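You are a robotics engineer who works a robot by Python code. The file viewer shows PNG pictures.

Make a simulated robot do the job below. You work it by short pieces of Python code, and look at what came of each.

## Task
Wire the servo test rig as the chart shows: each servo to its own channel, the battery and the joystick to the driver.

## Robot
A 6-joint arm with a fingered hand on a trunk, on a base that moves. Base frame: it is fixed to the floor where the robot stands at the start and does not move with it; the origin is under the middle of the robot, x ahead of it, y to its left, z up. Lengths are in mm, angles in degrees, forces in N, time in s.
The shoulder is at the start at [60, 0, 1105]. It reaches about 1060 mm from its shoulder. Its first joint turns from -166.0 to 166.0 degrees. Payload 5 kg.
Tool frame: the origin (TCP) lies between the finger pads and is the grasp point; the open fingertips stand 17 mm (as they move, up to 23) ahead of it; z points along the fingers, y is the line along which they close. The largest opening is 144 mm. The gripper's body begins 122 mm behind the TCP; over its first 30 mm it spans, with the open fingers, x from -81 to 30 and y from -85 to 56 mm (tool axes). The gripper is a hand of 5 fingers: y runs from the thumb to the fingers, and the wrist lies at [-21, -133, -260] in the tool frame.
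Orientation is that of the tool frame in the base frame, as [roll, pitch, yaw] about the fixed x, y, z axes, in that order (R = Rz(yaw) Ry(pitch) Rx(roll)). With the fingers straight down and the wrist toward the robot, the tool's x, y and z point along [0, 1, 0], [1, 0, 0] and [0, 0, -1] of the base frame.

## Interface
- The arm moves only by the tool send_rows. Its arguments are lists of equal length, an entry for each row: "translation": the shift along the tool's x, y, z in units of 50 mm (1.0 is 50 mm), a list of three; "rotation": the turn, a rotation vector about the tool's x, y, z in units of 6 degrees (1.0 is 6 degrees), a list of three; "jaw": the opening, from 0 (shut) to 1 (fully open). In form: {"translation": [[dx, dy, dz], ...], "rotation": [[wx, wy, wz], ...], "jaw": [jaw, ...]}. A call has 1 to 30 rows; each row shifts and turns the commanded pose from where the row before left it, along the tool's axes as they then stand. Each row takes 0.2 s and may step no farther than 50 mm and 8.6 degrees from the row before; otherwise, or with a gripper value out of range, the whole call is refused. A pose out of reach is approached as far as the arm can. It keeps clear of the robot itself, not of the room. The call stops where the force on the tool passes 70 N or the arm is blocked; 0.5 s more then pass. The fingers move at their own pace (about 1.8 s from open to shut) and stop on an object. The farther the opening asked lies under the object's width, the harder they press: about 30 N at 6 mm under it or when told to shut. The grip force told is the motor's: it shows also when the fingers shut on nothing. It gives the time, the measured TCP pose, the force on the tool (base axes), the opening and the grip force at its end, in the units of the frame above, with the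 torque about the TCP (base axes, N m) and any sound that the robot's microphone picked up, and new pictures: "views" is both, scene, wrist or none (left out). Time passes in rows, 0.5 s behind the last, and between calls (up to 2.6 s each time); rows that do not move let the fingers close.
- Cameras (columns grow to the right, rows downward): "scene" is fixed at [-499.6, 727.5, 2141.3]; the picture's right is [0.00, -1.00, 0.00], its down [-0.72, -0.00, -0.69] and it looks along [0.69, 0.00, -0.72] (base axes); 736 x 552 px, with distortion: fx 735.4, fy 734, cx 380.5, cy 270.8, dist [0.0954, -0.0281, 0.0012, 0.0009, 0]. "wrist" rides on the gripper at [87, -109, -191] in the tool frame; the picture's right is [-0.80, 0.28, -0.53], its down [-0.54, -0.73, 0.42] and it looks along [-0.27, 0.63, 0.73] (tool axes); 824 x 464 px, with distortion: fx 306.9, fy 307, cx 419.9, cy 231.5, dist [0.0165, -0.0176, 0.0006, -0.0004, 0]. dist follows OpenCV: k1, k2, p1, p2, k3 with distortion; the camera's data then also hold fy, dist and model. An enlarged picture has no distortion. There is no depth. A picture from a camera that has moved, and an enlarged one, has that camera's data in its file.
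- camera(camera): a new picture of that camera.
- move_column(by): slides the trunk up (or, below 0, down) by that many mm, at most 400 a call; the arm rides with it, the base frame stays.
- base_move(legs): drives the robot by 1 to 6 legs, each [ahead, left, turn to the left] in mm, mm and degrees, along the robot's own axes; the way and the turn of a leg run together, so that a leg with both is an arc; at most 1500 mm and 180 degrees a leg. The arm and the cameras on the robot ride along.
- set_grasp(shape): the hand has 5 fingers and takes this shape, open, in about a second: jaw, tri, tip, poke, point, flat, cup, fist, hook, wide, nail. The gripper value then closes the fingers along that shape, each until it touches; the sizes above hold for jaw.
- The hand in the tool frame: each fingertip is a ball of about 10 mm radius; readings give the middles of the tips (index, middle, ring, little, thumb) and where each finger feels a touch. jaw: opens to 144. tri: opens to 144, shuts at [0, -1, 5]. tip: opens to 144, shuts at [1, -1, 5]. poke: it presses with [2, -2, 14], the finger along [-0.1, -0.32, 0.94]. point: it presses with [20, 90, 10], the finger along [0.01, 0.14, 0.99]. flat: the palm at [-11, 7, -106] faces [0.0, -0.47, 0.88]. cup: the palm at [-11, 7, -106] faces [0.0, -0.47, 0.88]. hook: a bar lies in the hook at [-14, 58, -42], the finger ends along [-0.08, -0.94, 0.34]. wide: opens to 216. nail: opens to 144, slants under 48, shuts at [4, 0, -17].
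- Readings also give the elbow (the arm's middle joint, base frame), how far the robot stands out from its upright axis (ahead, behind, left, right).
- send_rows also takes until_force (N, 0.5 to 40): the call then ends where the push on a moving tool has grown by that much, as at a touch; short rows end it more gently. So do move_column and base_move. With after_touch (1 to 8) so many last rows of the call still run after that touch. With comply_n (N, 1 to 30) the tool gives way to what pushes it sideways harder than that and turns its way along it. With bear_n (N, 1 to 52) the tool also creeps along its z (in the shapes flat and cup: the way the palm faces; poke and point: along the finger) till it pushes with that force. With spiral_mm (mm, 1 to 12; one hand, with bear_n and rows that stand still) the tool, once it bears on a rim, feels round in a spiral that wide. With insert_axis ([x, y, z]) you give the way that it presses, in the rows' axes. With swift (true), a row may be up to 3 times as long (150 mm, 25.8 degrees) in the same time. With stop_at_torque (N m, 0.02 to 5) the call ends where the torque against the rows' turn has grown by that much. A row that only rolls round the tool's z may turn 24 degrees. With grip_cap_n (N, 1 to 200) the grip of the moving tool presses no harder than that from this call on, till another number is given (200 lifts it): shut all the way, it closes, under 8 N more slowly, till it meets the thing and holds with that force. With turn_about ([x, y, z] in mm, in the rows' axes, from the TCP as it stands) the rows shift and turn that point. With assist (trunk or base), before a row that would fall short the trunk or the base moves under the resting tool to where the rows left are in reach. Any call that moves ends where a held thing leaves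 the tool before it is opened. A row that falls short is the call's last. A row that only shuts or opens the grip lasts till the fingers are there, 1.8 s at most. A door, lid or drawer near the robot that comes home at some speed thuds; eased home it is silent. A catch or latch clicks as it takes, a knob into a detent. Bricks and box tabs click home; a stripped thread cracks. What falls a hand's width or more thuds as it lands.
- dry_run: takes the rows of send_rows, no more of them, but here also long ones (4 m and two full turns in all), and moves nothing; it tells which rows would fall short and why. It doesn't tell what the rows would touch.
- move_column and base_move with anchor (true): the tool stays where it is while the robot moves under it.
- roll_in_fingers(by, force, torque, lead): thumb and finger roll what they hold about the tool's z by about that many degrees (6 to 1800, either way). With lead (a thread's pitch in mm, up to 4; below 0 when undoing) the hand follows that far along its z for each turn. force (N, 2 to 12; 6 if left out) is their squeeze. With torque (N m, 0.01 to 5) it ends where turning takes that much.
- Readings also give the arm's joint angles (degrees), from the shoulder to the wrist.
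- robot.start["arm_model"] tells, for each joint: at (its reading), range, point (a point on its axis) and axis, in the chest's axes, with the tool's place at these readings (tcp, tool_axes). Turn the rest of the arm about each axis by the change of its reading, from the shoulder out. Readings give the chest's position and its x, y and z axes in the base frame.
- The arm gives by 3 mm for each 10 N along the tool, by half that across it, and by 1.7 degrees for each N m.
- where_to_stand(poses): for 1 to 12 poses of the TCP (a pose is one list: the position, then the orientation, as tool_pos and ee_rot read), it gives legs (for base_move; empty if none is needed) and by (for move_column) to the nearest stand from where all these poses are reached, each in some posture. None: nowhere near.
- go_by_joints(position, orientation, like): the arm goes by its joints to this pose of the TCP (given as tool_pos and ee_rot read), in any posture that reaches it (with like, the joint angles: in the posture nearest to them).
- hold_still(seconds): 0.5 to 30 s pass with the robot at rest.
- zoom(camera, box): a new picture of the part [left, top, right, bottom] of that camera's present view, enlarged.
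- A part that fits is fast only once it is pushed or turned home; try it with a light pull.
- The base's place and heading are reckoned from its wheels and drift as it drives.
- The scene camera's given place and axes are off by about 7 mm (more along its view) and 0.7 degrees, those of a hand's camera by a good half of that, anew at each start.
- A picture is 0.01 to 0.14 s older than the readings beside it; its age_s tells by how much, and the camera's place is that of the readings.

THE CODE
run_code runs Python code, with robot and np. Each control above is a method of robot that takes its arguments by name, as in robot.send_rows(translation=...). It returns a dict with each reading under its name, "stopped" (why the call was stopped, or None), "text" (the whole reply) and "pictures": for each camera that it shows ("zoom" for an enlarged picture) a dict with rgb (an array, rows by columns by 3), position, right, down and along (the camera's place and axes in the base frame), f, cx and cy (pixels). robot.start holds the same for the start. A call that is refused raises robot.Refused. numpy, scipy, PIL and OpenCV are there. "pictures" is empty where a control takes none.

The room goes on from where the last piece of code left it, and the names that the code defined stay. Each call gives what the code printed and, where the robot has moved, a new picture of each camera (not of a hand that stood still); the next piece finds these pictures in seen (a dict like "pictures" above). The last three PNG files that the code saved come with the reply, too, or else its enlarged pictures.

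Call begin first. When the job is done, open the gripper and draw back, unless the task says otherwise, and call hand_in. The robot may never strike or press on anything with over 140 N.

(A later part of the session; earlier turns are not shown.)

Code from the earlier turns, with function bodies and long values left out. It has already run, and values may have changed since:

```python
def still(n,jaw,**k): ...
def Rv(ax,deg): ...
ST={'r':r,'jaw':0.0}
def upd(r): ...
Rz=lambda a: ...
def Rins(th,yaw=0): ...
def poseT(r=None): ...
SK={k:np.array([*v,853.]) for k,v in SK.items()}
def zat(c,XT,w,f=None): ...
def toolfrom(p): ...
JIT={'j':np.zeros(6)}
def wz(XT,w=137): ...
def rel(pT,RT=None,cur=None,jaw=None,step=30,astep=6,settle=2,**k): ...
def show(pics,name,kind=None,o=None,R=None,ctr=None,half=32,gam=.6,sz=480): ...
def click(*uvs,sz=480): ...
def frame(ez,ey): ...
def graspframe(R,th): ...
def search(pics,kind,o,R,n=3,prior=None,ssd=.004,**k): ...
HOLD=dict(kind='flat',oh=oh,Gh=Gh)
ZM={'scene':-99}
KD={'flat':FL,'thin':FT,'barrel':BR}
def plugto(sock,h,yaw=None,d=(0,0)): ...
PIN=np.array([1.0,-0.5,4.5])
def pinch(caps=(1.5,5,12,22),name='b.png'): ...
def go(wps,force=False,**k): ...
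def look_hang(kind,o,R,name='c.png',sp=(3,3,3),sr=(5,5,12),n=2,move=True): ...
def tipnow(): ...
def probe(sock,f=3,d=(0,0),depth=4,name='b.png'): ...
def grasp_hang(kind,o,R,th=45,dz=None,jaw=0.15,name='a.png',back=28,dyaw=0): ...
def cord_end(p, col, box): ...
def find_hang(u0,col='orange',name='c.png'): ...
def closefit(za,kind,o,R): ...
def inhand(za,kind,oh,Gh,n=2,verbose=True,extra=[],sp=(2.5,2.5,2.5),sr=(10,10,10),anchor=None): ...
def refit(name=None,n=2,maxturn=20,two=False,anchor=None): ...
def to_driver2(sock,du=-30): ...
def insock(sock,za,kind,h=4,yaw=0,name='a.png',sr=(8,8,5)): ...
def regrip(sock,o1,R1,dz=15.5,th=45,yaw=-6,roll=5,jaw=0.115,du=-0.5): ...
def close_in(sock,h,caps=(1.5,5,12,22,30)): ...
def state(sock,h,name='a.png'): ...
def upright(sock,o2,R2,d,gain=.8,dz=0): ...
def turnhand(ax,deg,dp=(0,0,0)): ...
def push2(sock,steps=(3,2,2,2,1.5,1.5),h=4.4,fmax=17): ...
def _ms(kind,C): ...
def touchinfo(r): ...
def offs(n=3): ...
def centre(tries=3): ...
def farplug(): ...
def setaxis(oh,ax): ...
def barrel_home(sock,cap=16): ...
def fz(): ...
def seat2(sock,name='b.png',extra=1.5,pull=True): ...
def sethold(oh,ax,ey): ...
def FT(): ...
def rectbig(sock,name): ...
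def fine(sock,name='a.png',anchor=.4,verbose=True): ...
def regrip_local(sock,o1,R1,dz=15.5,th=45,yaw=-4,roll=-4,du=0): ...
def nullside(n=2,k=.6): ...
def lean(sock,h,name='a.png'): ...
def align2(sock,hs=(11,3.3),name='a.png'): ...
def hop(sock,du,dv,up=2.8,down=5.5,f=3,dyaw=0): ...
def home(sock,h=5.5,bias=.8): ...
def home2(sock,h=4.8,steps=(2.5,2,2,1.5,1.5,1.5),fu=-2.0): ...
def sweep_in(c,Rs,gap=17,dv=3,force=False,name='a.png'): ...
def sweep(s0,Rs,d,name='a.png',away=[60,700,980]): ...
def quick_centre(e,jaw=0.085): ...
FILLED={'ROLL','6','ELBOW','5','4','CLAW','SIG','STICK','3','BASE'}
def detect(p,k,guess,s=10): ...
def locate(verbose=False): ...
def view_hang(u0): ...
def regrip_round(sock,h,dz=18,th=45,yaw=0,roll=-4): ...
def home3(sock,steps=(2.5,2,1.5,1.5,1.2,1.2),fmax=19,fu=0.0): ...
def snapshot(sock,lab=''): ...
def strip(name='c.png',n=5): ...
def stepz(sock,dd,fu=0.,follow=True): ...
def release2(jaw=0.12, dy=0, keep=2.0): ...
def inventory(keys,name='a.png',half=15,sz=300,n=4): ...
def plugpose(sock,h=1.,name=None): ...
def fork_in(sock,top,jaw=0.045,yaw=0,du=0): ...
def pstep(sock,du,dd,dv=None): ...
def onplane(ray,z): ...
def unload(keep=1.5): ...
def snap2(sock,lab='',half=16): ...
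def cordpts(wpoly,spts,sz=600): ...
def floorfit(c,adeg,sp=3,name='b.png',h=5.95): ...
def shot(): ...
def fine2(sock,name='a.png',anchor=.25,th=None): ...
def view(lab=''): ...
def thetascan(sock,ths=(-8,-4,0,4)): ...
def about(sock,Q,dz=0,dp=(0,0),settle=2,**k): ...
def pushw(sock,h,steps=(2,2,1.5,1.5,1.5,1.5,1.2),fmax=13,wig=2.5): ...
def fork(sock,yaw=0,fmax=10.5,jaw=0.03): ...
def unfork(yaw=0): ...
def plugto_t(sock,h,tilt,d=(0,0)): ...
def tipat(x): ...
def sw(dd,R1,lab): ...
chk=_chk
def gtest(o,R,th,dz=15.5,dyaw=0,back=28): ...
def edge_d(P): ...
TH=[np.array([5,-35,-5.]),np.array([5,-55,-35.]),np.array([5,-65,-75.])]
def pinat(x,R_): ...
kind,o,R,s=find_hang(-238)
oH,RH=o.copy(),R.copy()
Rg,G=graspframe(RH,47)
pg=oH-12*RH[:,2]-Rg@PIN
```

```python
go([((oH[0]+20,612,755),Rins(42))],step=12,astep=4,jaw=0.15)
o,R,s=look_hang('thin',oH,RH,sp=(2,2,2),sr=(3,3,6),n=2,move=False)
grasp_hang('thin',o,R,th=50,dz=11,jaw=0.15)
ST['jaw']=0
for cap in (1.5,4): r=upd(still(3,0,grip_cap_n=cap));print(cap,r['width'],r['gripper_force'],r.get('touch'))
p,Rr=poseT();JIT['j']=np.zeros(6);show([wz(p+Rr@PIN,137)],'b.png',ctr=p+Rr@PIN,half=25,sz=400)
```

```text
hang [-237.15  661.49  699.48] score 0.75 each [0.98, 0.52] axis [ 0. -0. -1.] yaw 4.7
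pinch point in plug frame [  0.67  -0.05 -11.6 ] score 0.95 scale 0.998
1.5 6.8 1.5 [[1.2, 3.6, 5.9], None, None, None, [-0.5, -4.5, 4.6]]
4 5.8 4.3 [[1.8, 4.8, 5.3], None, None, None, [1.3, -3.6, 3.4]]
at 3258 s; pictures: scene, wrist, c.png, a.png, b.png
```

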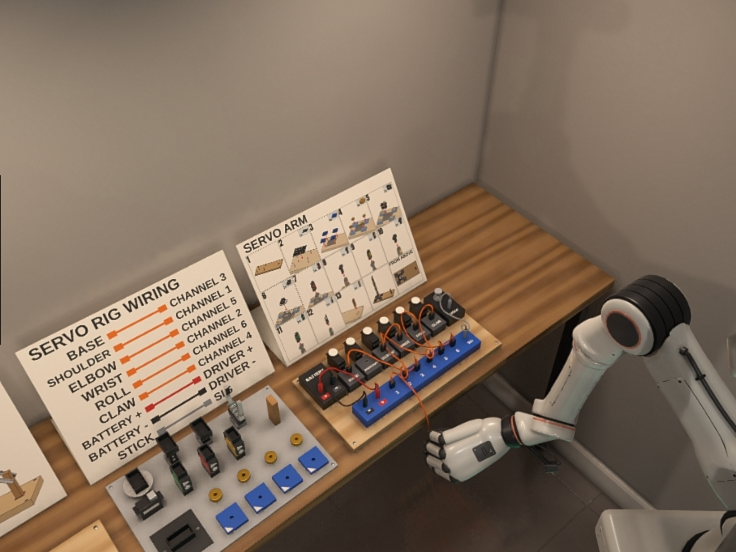

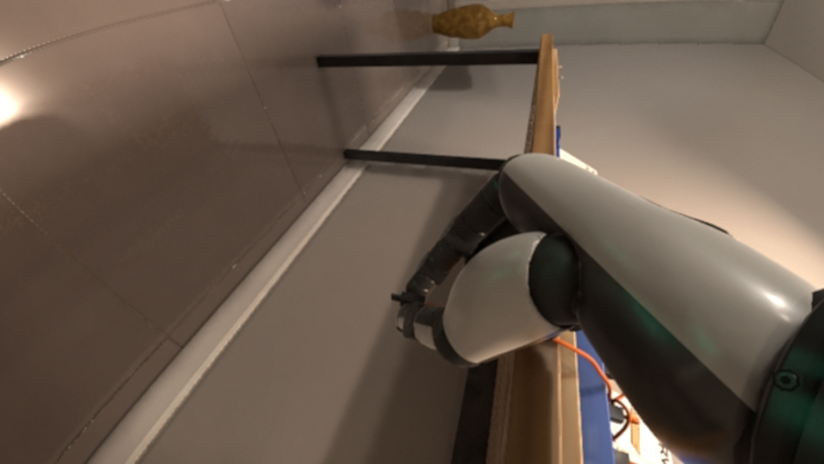

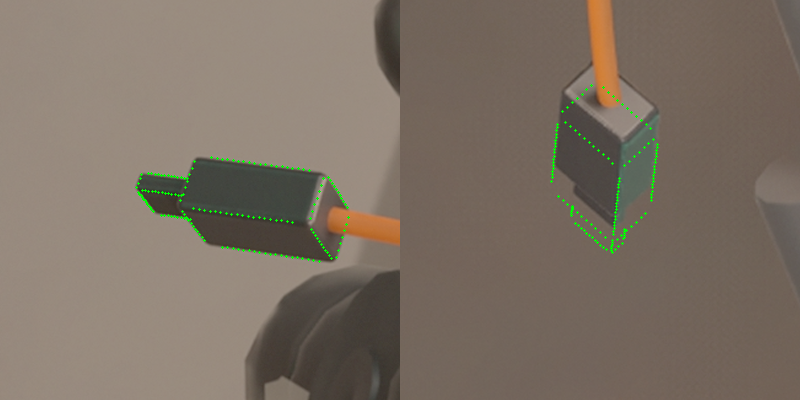

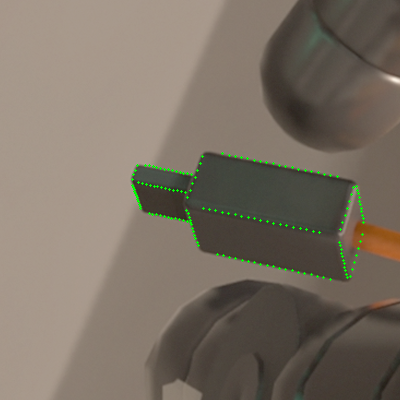

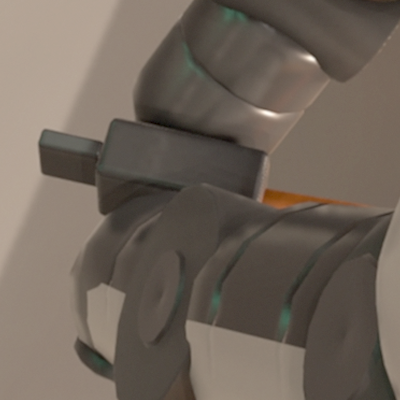

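```python
wp=[pinat((-255,640,740),Rins(50,-10)),pinat((-300,622,775),Rins(50,-28)),pinat((-325,630,755),Rins(50,-42)),pinat((-305,645,722),Rins(50,-50))]
print(chk(wp))
go(wp,step=6,astep=3,settle=0,until_force=3);r=upd(still(3,0));print(FT(),r.get('touch'))
cc=np.array([-280,720,830.]);show([zat('scene',cc,150)],'a.png',ctr=cc,half=130,sz=700)
```

```text
{'ok': True, 'margin': 11, 'jump': 10, 'err': np.float64(0.0001), 'umax': -112, 'q6min': 59, 'q': array([-77.,  50.,   0., 119.,  65., -60., -57.])}
[ 0.06 -0.04  0.16] [[1.9, 2.7, 5.4], None, None, None, [0.7, -5.1, 3.1]]
at 3268 s; pictures: scene, wrist, a.png
```

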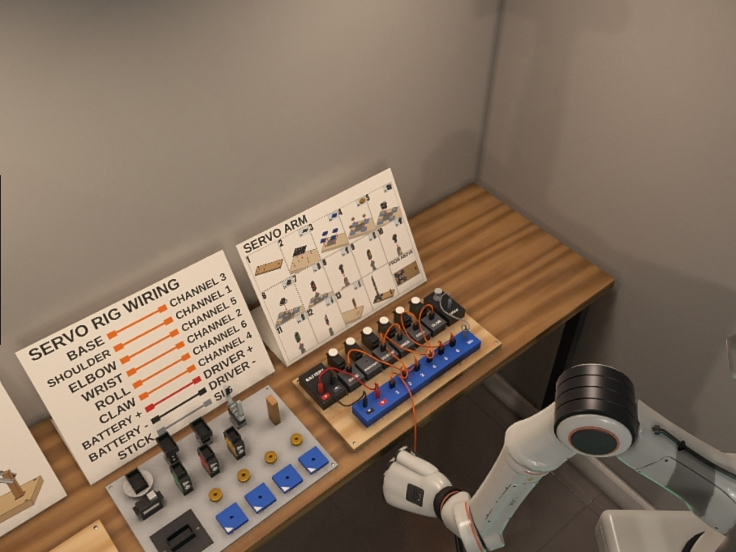

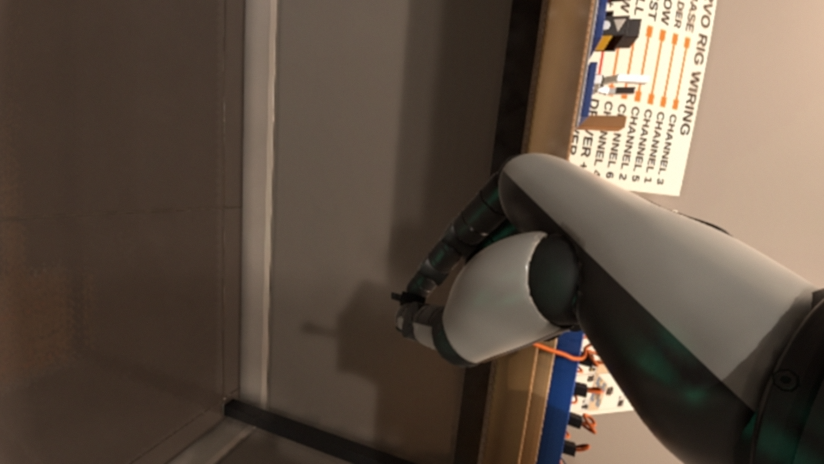

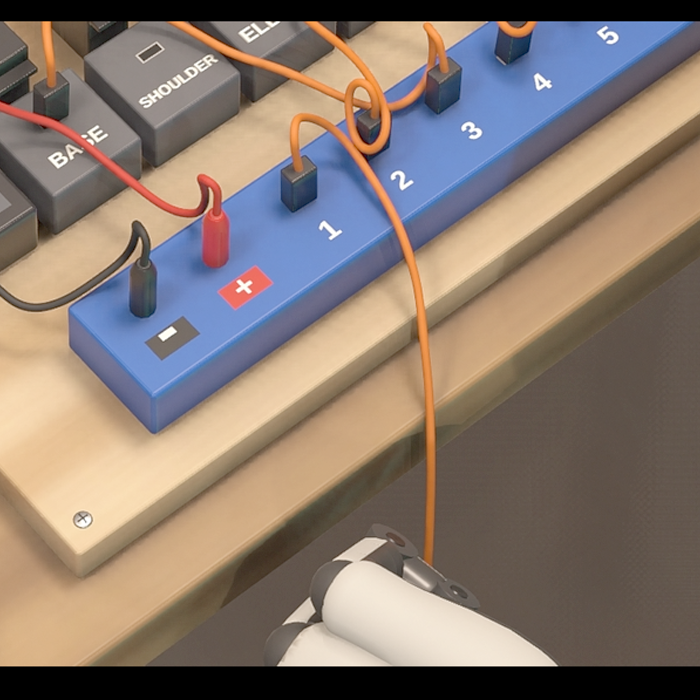

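```python
for j in (0.09,0.17): ST['jaw']=j;upd(still(3,j))
p,Rr=ST['cur'];b=-Rr[:,2].copy();b[2]=0;b/=np.linalg.norm(b)
go([(p+35*b+[0,-5,8],Rr),((-295,600,745),Rins(45,-20)),((-268,610,760),Rins(42,0))],step=8,astep=4,until_force=3)
upd(robot.hold_still(seconds=2));JIT['j']=np.zeros(6)
c=np.array([-285,662,715.]);za=wz(c,220);zb=zat('scene',c,70);show([za,zb],'a.png',ctr=c,half=50,sz=500)
```

```text
at 3279 s; pictures: scene, wrist, a.png
```

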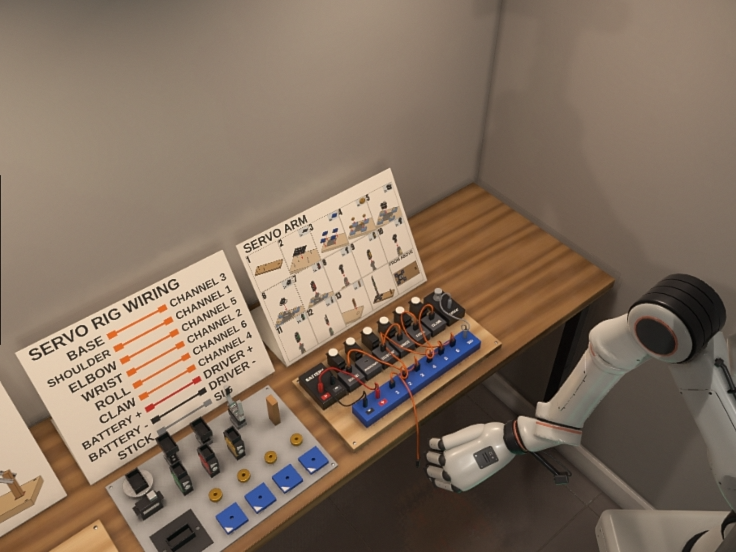

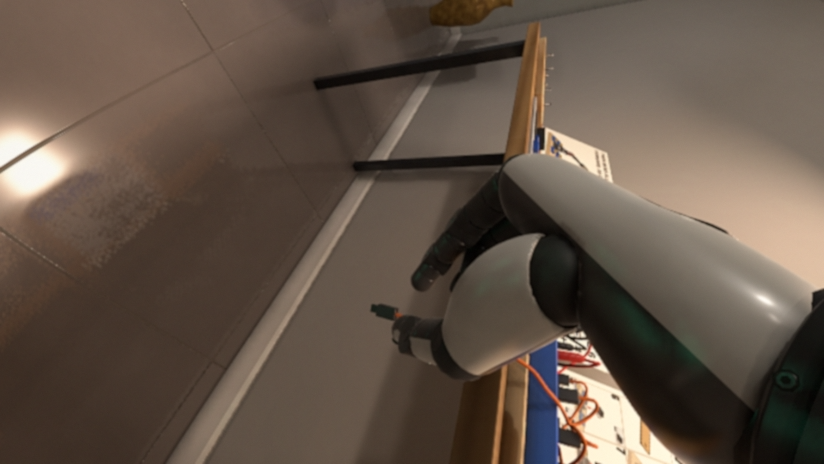

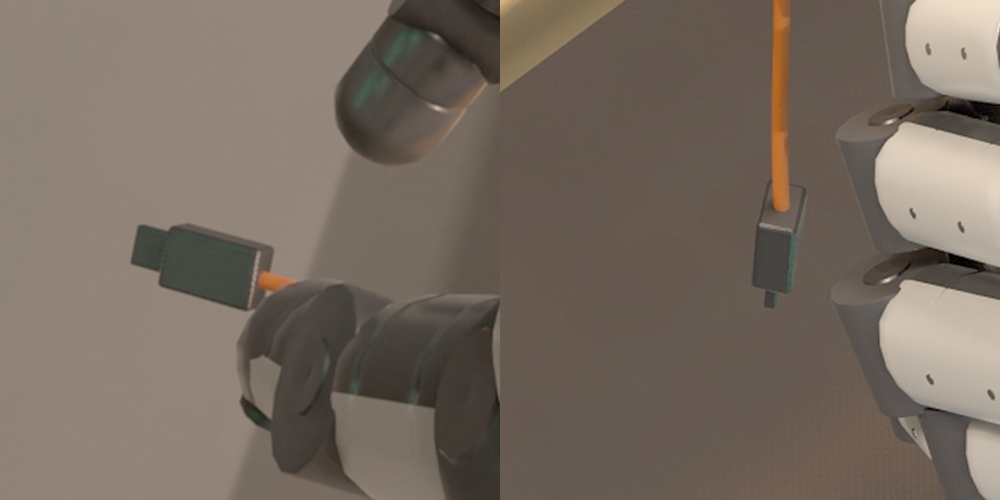

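```python
top,e=click((262,280),(782,208),sz=500);print(top,e)
ZM['held']=False;za=wz(top-[0,0,12],137)
pr=lambda oo,Rr:np.r_[(oo-(top-[0,0,19.5]))/3]
o,R,s=search([za],'flat',top-[0,0,19.5],Rz(45)@frame([0,0,-1],[-1,0,0]),sp=(2,2,2),sr=(5,5,14),n=3,prior=pr,ssd=.002)
print(o,s,R[:,2],'yaw %.1f'%np.degrees(np.arctan2(-R[1,1],-R[0,1])))
show([za,zb],'a.png','flat',o,R,half=25,sz=400)
for dy in (0,-8,-15):
    Rg,G=graspframe(Rz(dy)@R,47);p1=o-14.5*R[:,2]-Rg@PIN
    print(dy,chk([(p1+28*(Rz(dy)@R[:,0]),Rg),(p1,Rg)]),'wrist',(p1+Rg@[-21,-133,-260]).round(),'thumb',[(p1+Rg@k).round() for k in TH+[np.array([0,-85,-122.]),np.array([0,-94,-184.])]])
```

```text
[-277.77  661.48  720.95] [1.28, 1.28]
[-279.12  656.4   702.39] 0.9743006229400635 [-0.1  -0.05 -0.99] yaw 33.8
0 {'ok': True, 'margin': 17, 'jump': 7, 'err': np.float64(0.0), 'umax': -35, 'q6min': 57, 'q': array([-32.,  57.,   0., 102., -79., -75., -12.])} wrist [-50. 592. 896.] thumb [array([-244.,  668.,  717.]), array([-213.,  662.,  734.]), array([-186.,  645.,  760.]), array([-149.,  632.,  793.]), array([-112.,  601.,  834.])]
-8 {'ok': True, 'margin': 17, 'jump': 6, 'err': np.float64(0.0), 'umax': -49, 'q6min': 57, 'q': array([-33.,  55.,   0., 108., -70., -71., -17.])} wrist [-62. 561. 896.] thumb [array([-242.,  663.,  717.]), array([-213.,  653.,  734.]), array([-188.,  632.,  760.]), array([-153.,  614.,  793.]), array([-121.,  579.,  834.])]
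-15 {'ok': True, 'margin': 17, 'jump': 5, 'err': np.float64(0.0), 'umax': -66, 'q6min': 58, 'q': array([-34.,  53.,   0., 113., -61., -69., -22.])} wrist [-75. 535. 896.] thumb [array([-242.,  659.,  717.]), array([-214.,  645.,  734.]), array([-192.,  621.,  760.]), array([-160.,  599.,  793.]), array([-132.,  560.,  834.])]
at 3279 s; pictures: a.png
```

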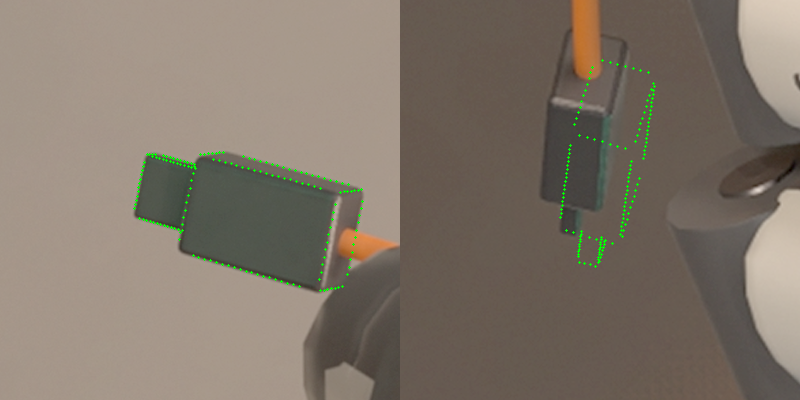

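```python
oH,RH=o.copy(),R.copy()
Rg,G=graspframe(RH,44);pg=oH-14.5*RH[:,2]-Rg@PIN
go([(pg+32*RH[:,0]+[0,0,8],Rg)],jaw=0.15,step=12,astep=4)
JIT['j']=np.zeros(6);za=wz(oH,137)
def bysize(za,o,R,sp=2): 
    return search([za],'flat',o,R,n=2,sp=(sp,sp,sp),sr=(2,2,2),prior=lambda oo,Rr:np.r_[(oo-o)/10],ssd=.0005)
o4,R4,s4=bysize(za,oH,RH);print(o4-oH,s4);pt,Rt=toolfrom(za)
Rg,G=graspframe(R4,44);pg=o4+R4@[-1,0,-14.5]-Rg@PIN
r=rel(pg,Rg,cur=(pt,Rt),step=5,settle=3,until_force=2.5)
za=wz(o4,137);pt,Rt=toolfrom(za);o4,R4,s4=bysize(za,o4,R4);cur4=R4.T@(pt+Rt@PIN-o4);print('by size',cur4,R4.T@Rt[:,1],s4)
rel(pt+R4@(np.array([-1.4,0,-14.8])-cur4),Rt,cur=(pt,Rt),settle=3,until_force=2.5)
za=wz(o4,137);pt,Rt=toolfrom(za);o4,R4,s4=bysize(za,o4,R4,1);cur4=R4.T@(pt+Rt@PIN-o4);print('by size',cur4,R4.T@Rt[:,1],s4)
show([za],'a.png','flat',o4,R4,half=25,sz=400)
HOLD.update(kind='flat',oh=Rt.T@(o4-pt),Gh=Rt.T@R4,yaw=0)
if s4>.9 and np.linalg.norm(cur4-[-1.4,0,-14.8])<1.2:
    pinch(caps=(1.5,5));touchinfo(ST['r'])
```

```text
[ 2.54  2.44 -0.72] 0.76041579246521
by size [  2.31   0.48 -15.4 ] [-0.07  1.    0.  ] 0.9601538181304932
by size [ -1.89   0.96 -15.05] [-0.16  0.99  0.  ] 0.9831044673919678
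1.5 8.1 1.9 [[0.4, 4.1, 6.3], None, None, None, [0.8, -7.4, 3.0]]
5 8.5 4.7 [[1.6, 4.0, 5.3], None, None, None, [1.0, -7.7, 4.6]]
score 0.96 scale 1.001 shoulder [12.88 -1.85 16.15] axis [ 0.8  -0.04  0.6 ] theta 53.2 ey [ 0.11  0.99 -0.08] pinch in plug [  2.06   0.53 -16.27]
w 8.5 F 4.7 idx [ 1.5 12.2  6.6] th [  0.1 -17.3   4.2] contact-tip (plug axes) [ 2.15 -8.01 -0.37] [-1.03  9.58  0.57]
at 3288 s; pictures: scene, wrist, a.png, b.png
```

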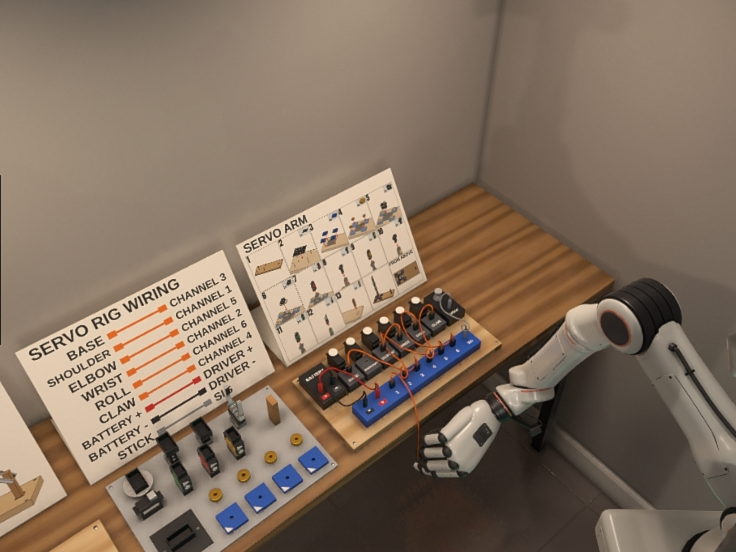

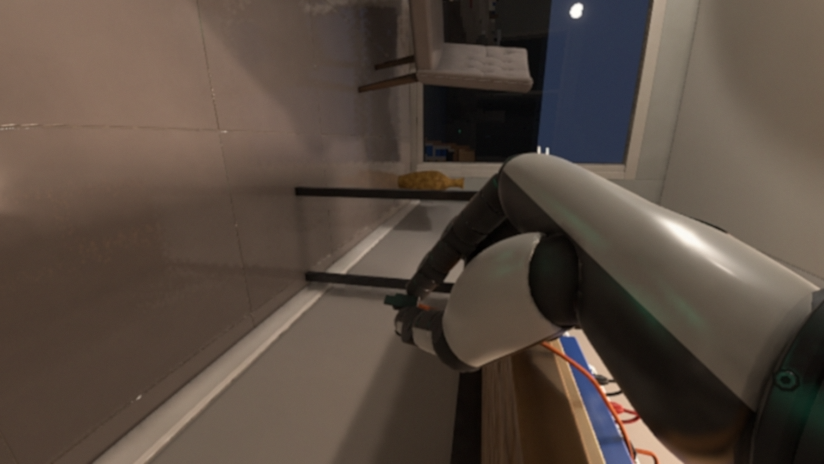

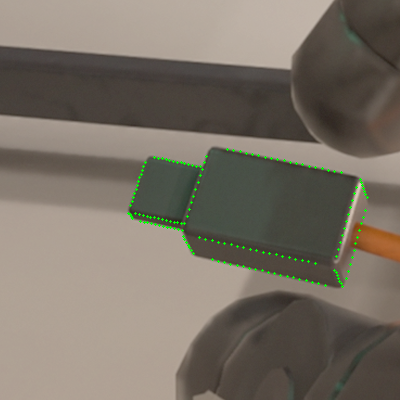

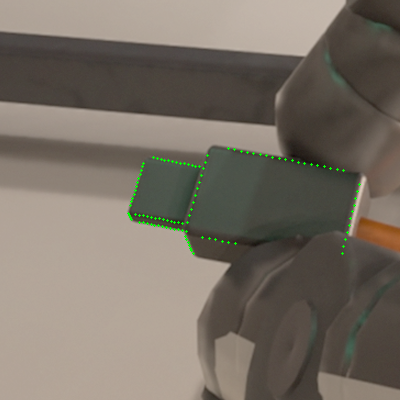

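```python
pinch(caps=(12,));touchinfo(ST['r'])
sock='SHOULDER';u=-272
wp=[((u,635,730),Rins(44,20)),((u,630,800),Rins(40,5)),((u,635,880),Rins(30)),((u,630,940),Rins(22)),((u,628,975),Rins(15))];print(chk(wp))
go(wp,step=8,astep=3,settle=0,until_force=3);upd(still(3,0));touchinfo(ST['r']);print(FT())
refit('a.png',two=True)
cc=np.array([-270,730,900.]);show([zat('scene',cc,150)],'b.png',ctr=cc,half=130,sz=600)
```

```text
12 7.7 12.1 [[1.1, 5.5, 6.3], None, None, None, [0.4, -7.5, 3.8]]
score 0.96 scale 1.001 shoulder [12.85 -2.02 16.14] axis [ 0.79 -0.07  0.61] theta 52.6 ey [0.03 1.   0.07] pinch in plug [  1.78   0.31 -16.48]
w 7.7 F 12.1 idx [ 1.5 12.2  6.6] th [ -0.5 -15.7   4.6] contact-tip (plug axes) [-0.28 -6.71 -0.04] [ 1.52  8.14 -0.34]
{'ok': True, 'margin': 19, 'jump': 12, 'err': np.float64(0.0001), 'umax': -61, 'q6min': 41, 'q': array([ -42.,   15.,    0.,  111., -114.,  -58.,   72.])}
w 7.7 F 12.1 idx [ 1.5 12.2  6.6] th [ -0.5 -15.7   4.6] contact-tip (plug axes) [-0.46 -6.87 -0.91] [1.58 8.22 0.88]
[-0.15  0.13 -0.04]
score 0.99 scale 1.002 shoulder [13.35 -2.8  14.43] axis [ 0.81 -0.07  0.58] theta 54.7 ey [0.01 0.99 0.11] pinch in plug [  0.73   1.05 -15.8 ]
  turned 3.1 since last sockets 5
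at 3302 s; pictures: scene, wrist, a.png, b.png
```

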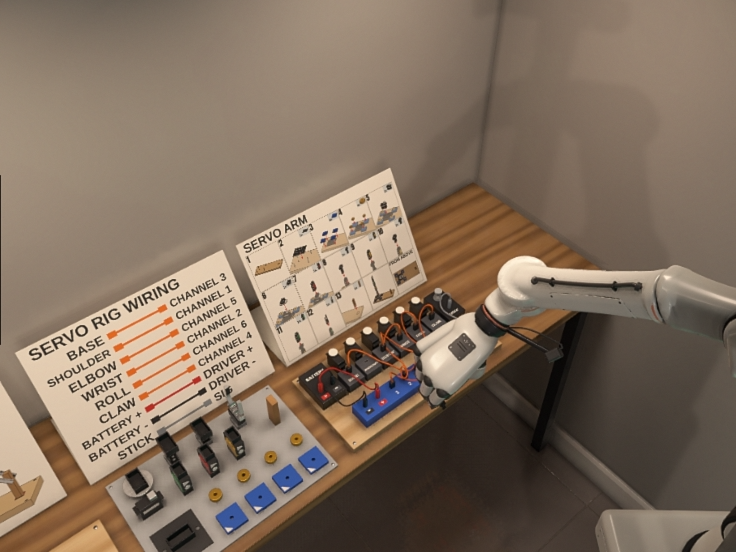

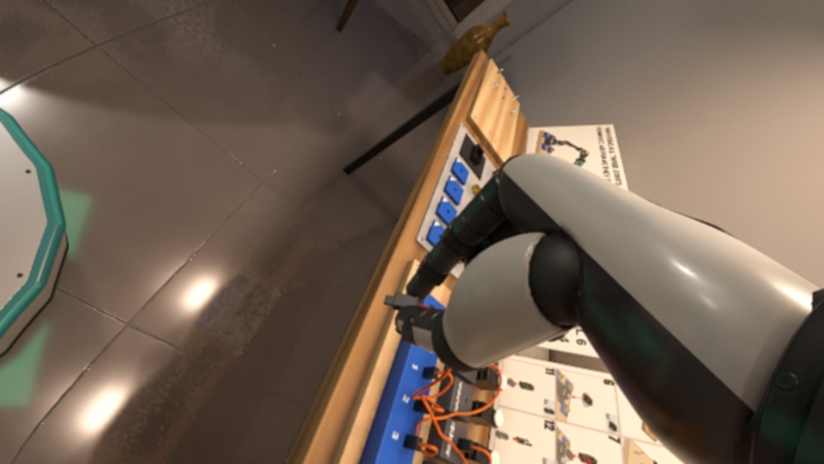

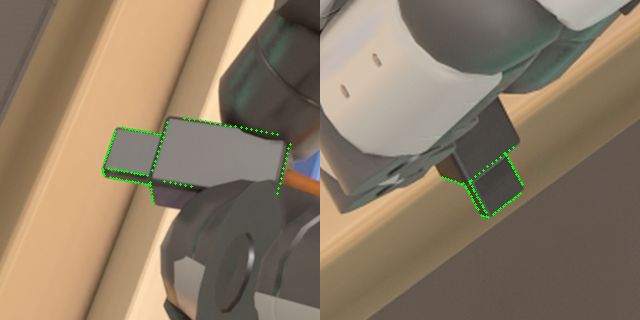

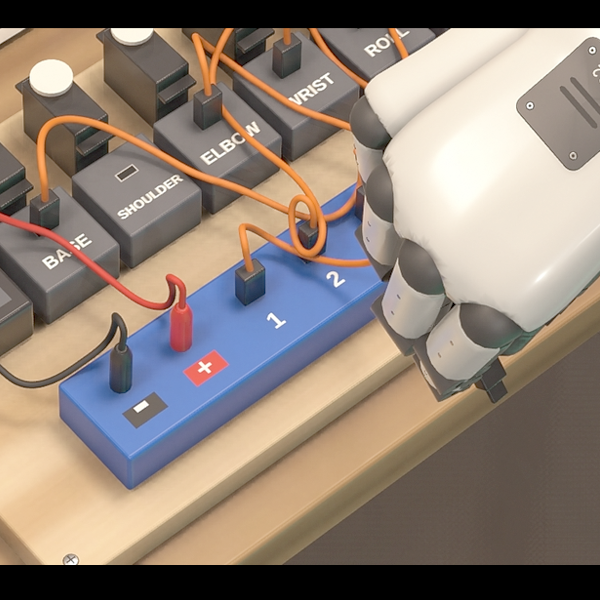

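```python
wp=[((u,690,1020),Rins(25)),((u-4,770,1040),Rins(40)),plugto(sock,110,d=(-6,-15))];print(chk(wp))
go(wp,step=8,astep=3,settle=0,until_force=3);upd(still(3,0));touchinfo(ST['r']);print(FT())
p,R=locate();cc=SK[sock]+[0,-40,50]
show([wz(cc,330),zat('scene',cc,130)],'a.png',ctr=cc,half=100,sz=650)
```

```text
{'ok': True, 'margin': 38, 'jump': 14, 'err': np.float64(0.0), 'umax': -113, 'q6min': 45, 'q': array([-39.,  30.,   0., 100., -71., -51.,   7.])}
w 7.7 F 12.3 idx [ 1.5 12.2  6.6] th [  0.5 -15.6   4.2] contact-tip (plug axes) [-0.46 -6.92 -0.18] [ 0.72  8.89 -1.39]
[ 0.07  0.12 -0.32]
at 3314 s; pictures: scene, wrist, a.png
```

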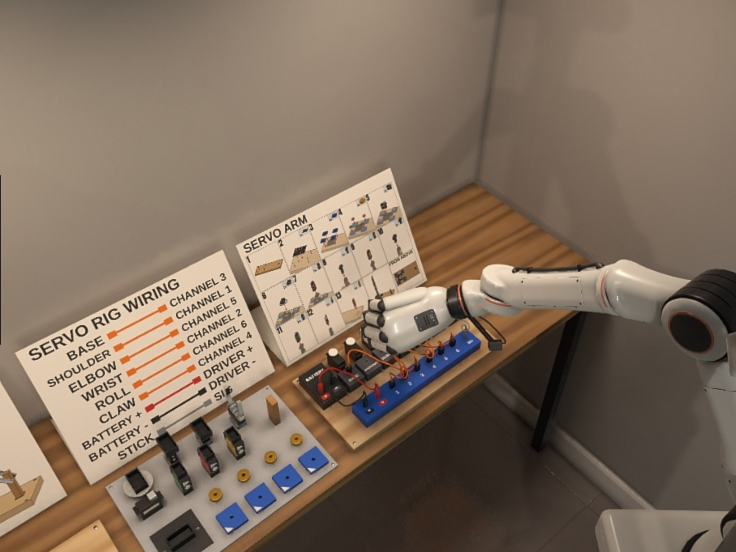

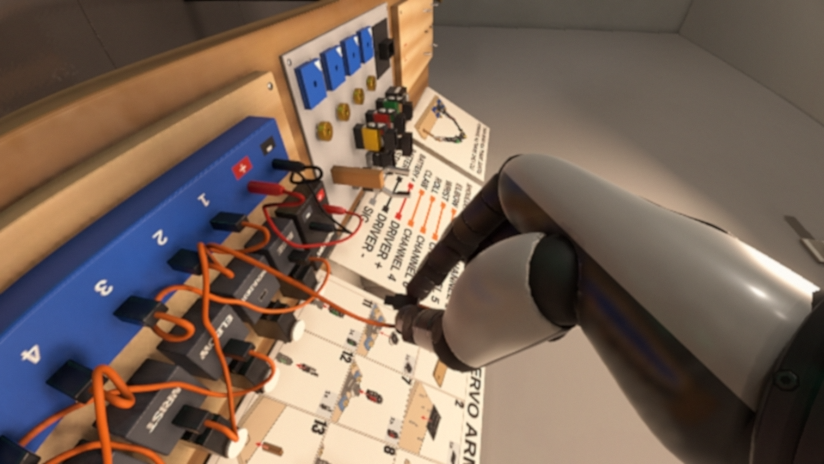

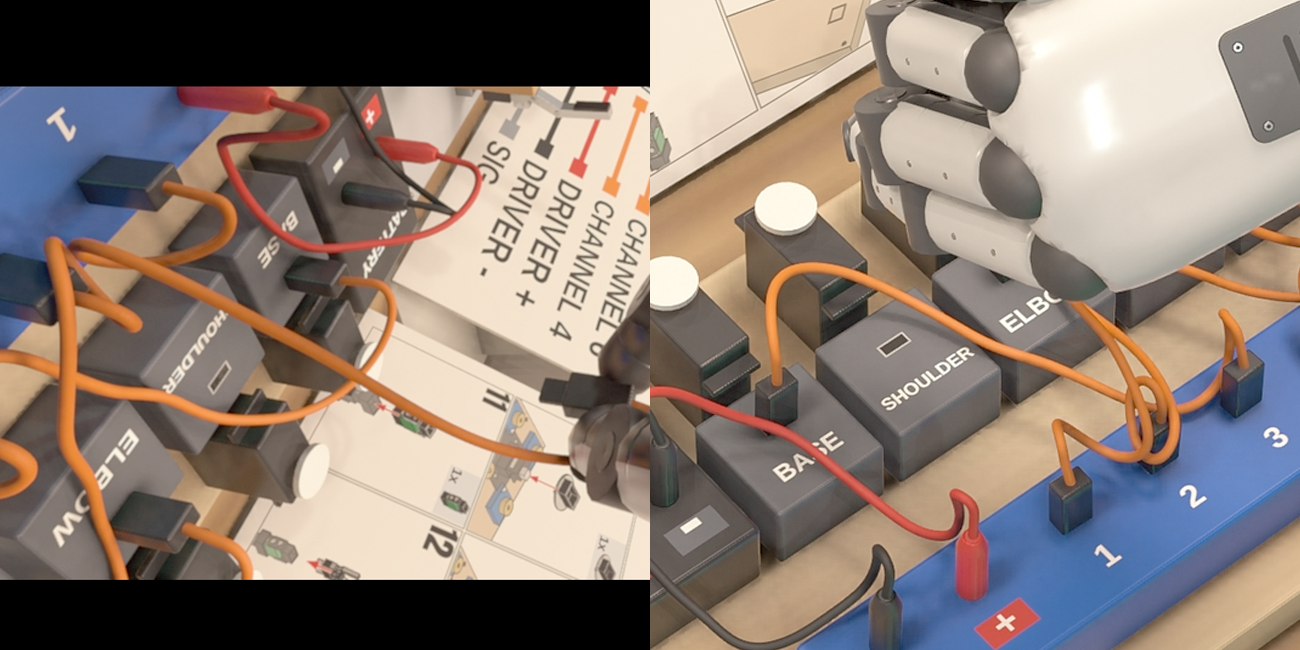

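```python
go([plugto(sock,60,d=(-8,-8)),plugto(sock,28,d=(-6,-4))],step=6,astep=3,settle=0,until_force=3);upd(still(3,0));touchinfo(ST['r']);print(FT())
p,R=locate();cc=SK[sock]+[0,0,20]
show([wz(cc,220),zat('scene',cc+[0,-40,0],130)],'a.png',ctr=cc,half=55,sz=650);print(JIT['n'])
```

```text
w 7.7 F 11.9 idx [ 1.5 12.2  6.6] th [  0.5 -15.6   4.2] contact-tip (plug axes) [-0.64 -6.96  0.44] [ 1.62  9.   -0.31]
[ 0.06 -0.01 -0.11]
9
at 3318 s; pictures: scene, wrist, a.png
```

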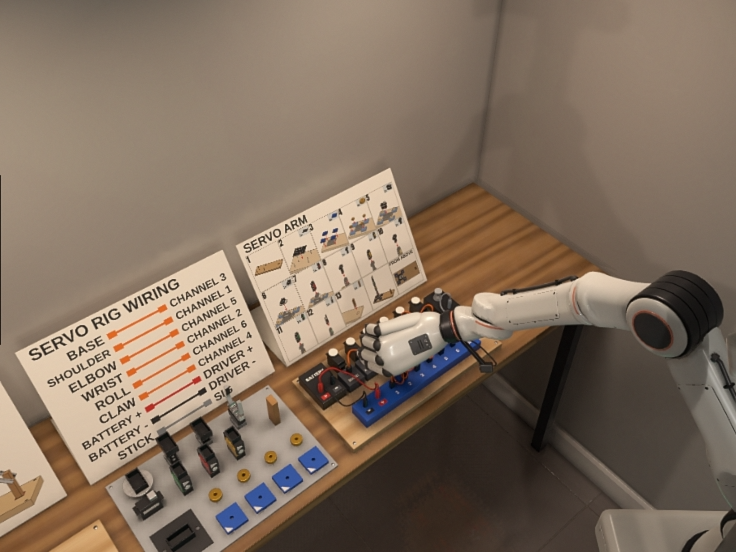

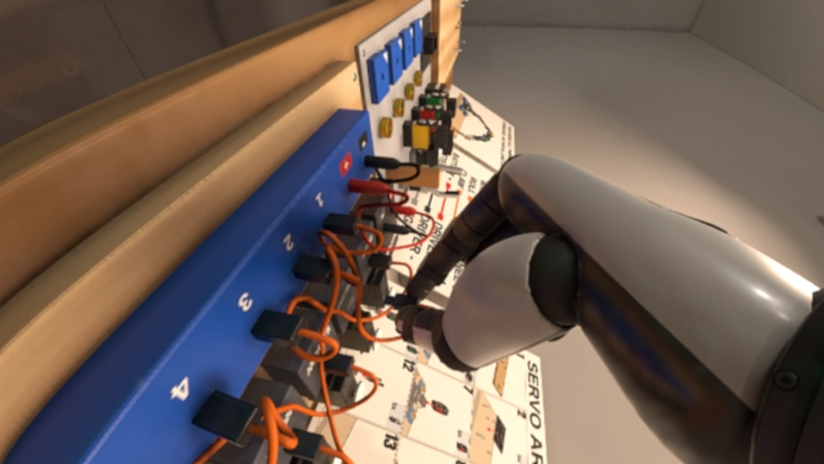

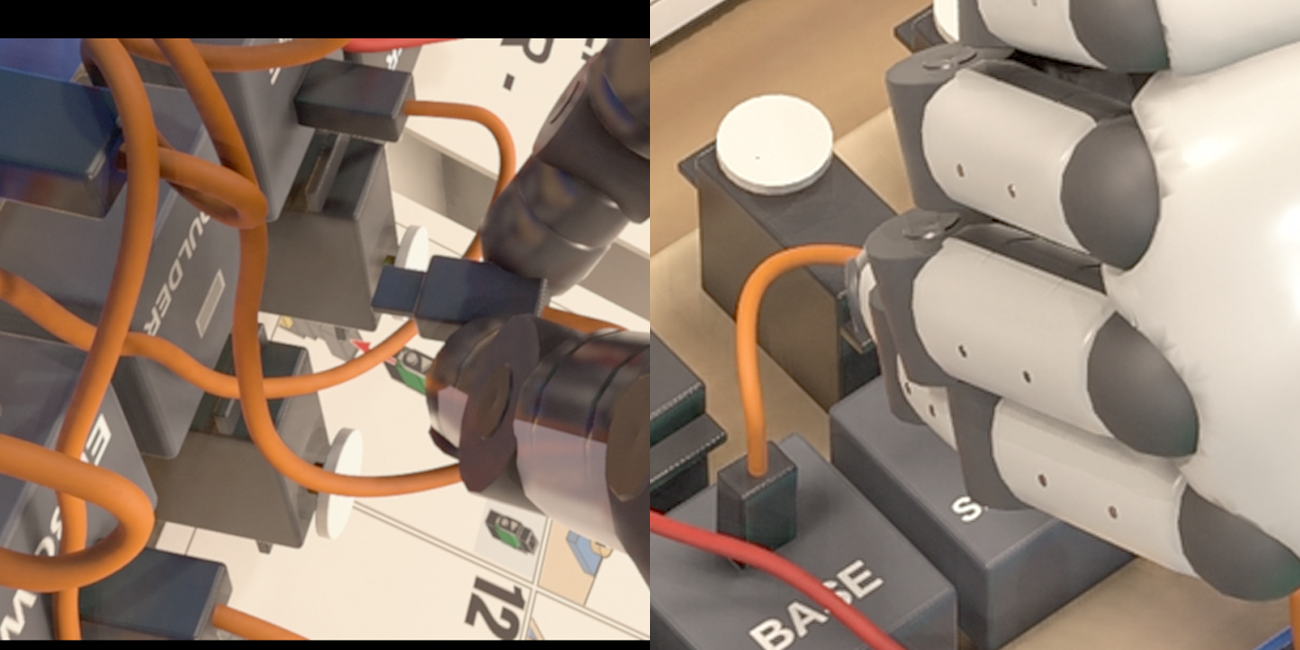

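```python
go([plugto(sock,12,d=(-4,-3)),plugto(sock,4.5)],step=3,astep=3,settle=3,until_force=2.5);print(FT())
p,R=locate();cc=SK[sock]+[0,0,10]
show([wz(cc,137)],'a.png',ctr=cc,half=28,sz=700);print(JIT['n'],tipnow()-SK[sock])
```

```text
[ 0.12  0.19 -0.19]
7 [-0.52  1.14  4.84]
at 3322 s; pictures: scene, wrist, a.png
```

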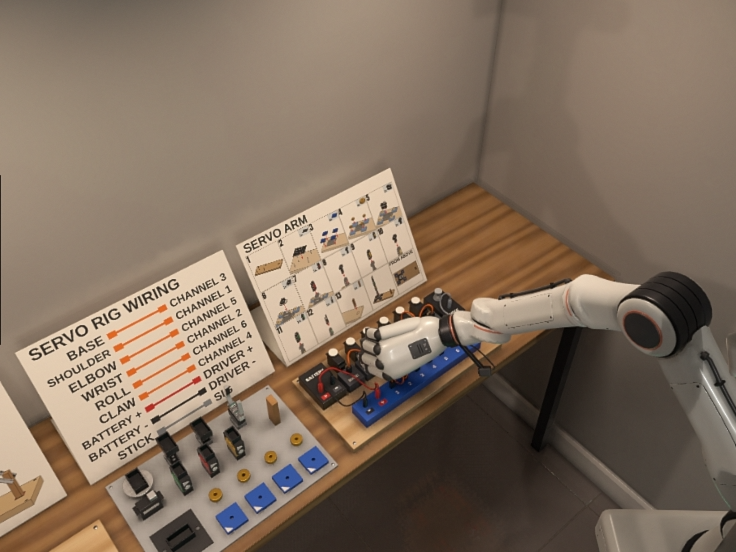

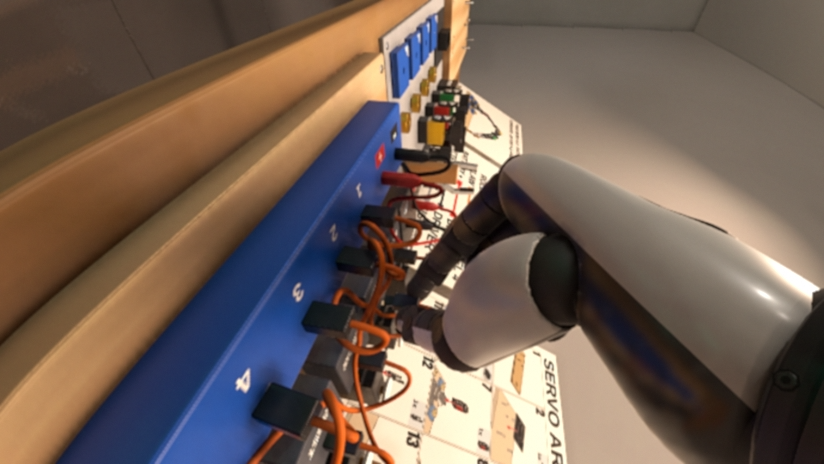

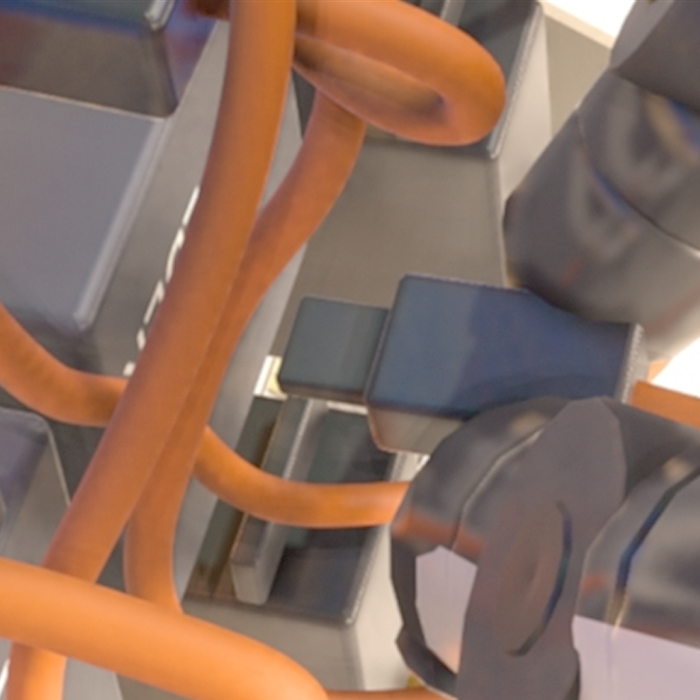

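```python
fine2(sock,name='b.png')
def plugto_p(sock,h,pitch,d=(0,0)):
    p,R=plugto(sock,h,d=d);tip=SK[sock]+[d[0],d[1],h];Q=Rv([1,0,0],-pitch)   # steeper hand
    return tip+Q@(p-tip),Q@R
p1,R1=plugto_p(sock,4,5);print(R1[:,2])
rel(p1,R1,step=2,astep=2,settle=3,until_force=2.5)
p,R=locate();cc=SK[sock]+[0,0,10]
show([wz(cc,137)],'a.png',ctr=cc,half=28,sz=700);print(JIT['n'],tipnow()-SK[sock])
```

```text
fine tip [-0.59  1.29  4.66] axis [-0.01  0.01 -1.  ] twist/score [(7.1, 0.98), (7.0, 0.98), (6.9, 0.98), (7.0, 0.97), (7.0, 0.97)] n 7
[-0.01  0.75 -0.66]
6 [ 1.19 -0.12  4.02]
at 3324 s; pictures: scene, wrist, b.png, a.png
```

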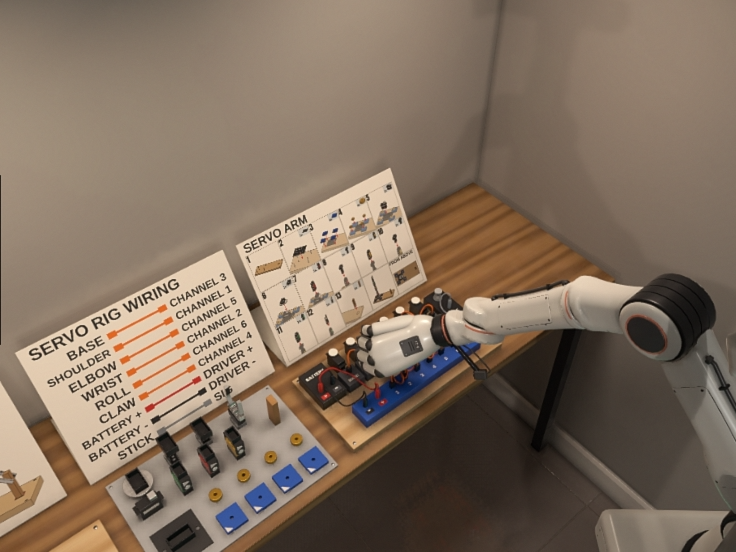

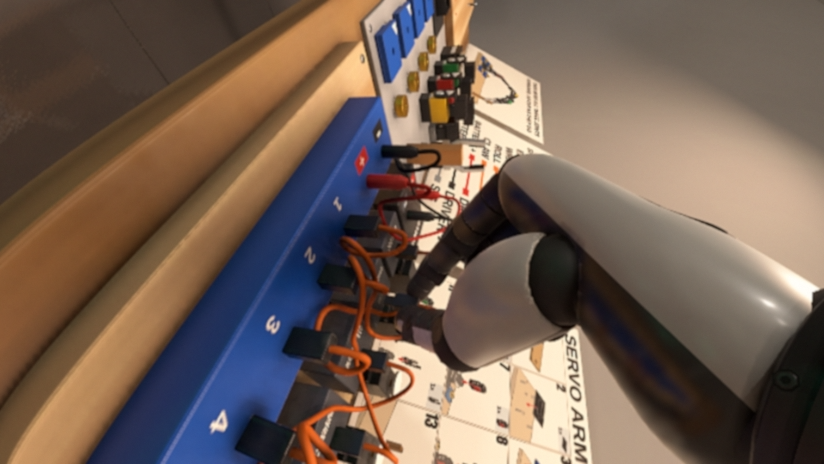

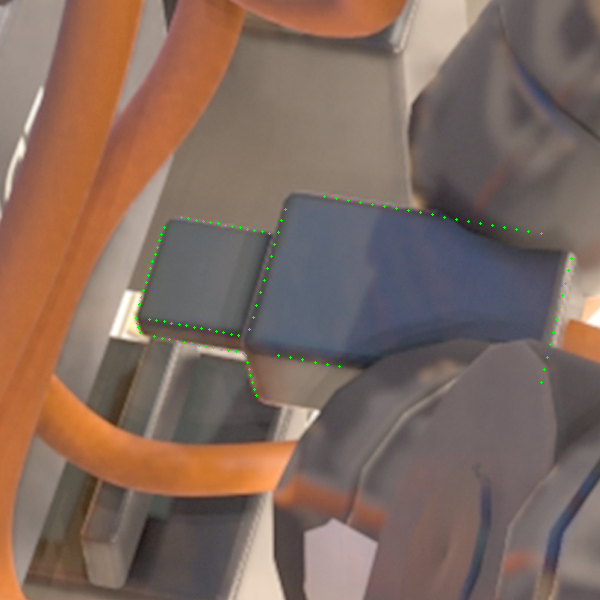

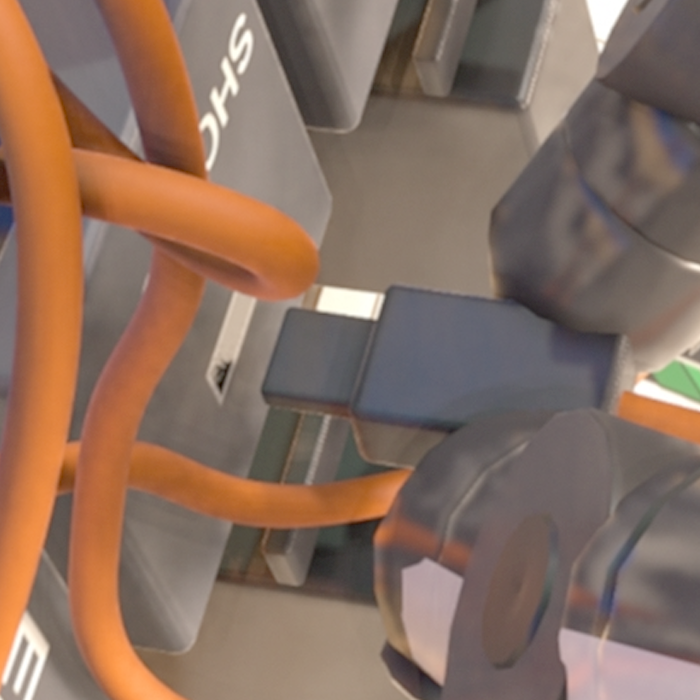

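```python
probe(sock,f=3)
a,h,d=lean(sock,7.3)
```

```text
STOP stopped in row 8: the force on the tool changed by as much as was asked; the commanded pose now lies on the row's line, as far along as the tool got
{'contact_force': [-0.3, 0.0, 1.0], 'touch': [[0.4, 4.7, 6.0], None, None, None, [1.6, -6.3, 3.1]], 'width': 7.7, 'gripper_force': 12.1} [] stopped in row 8: the force on the tool changed by as much as was asked; the commanded pose now lies on the row's line, as far along as the tool got
tip by hand pose [-0.32 -0.64 -1.71] 6
lean -1.8 (tip to the right +) h 7.4 s 0.91 pinch [ -0.35   1.93 -15.06] F [-0.19 -0.23  1.  ] idx [1.5, 12.2, 6.6] th [0.5, -15.6, 4.2] []
at 3327 s; pictures: scene, wrist, b.png, a.png
```

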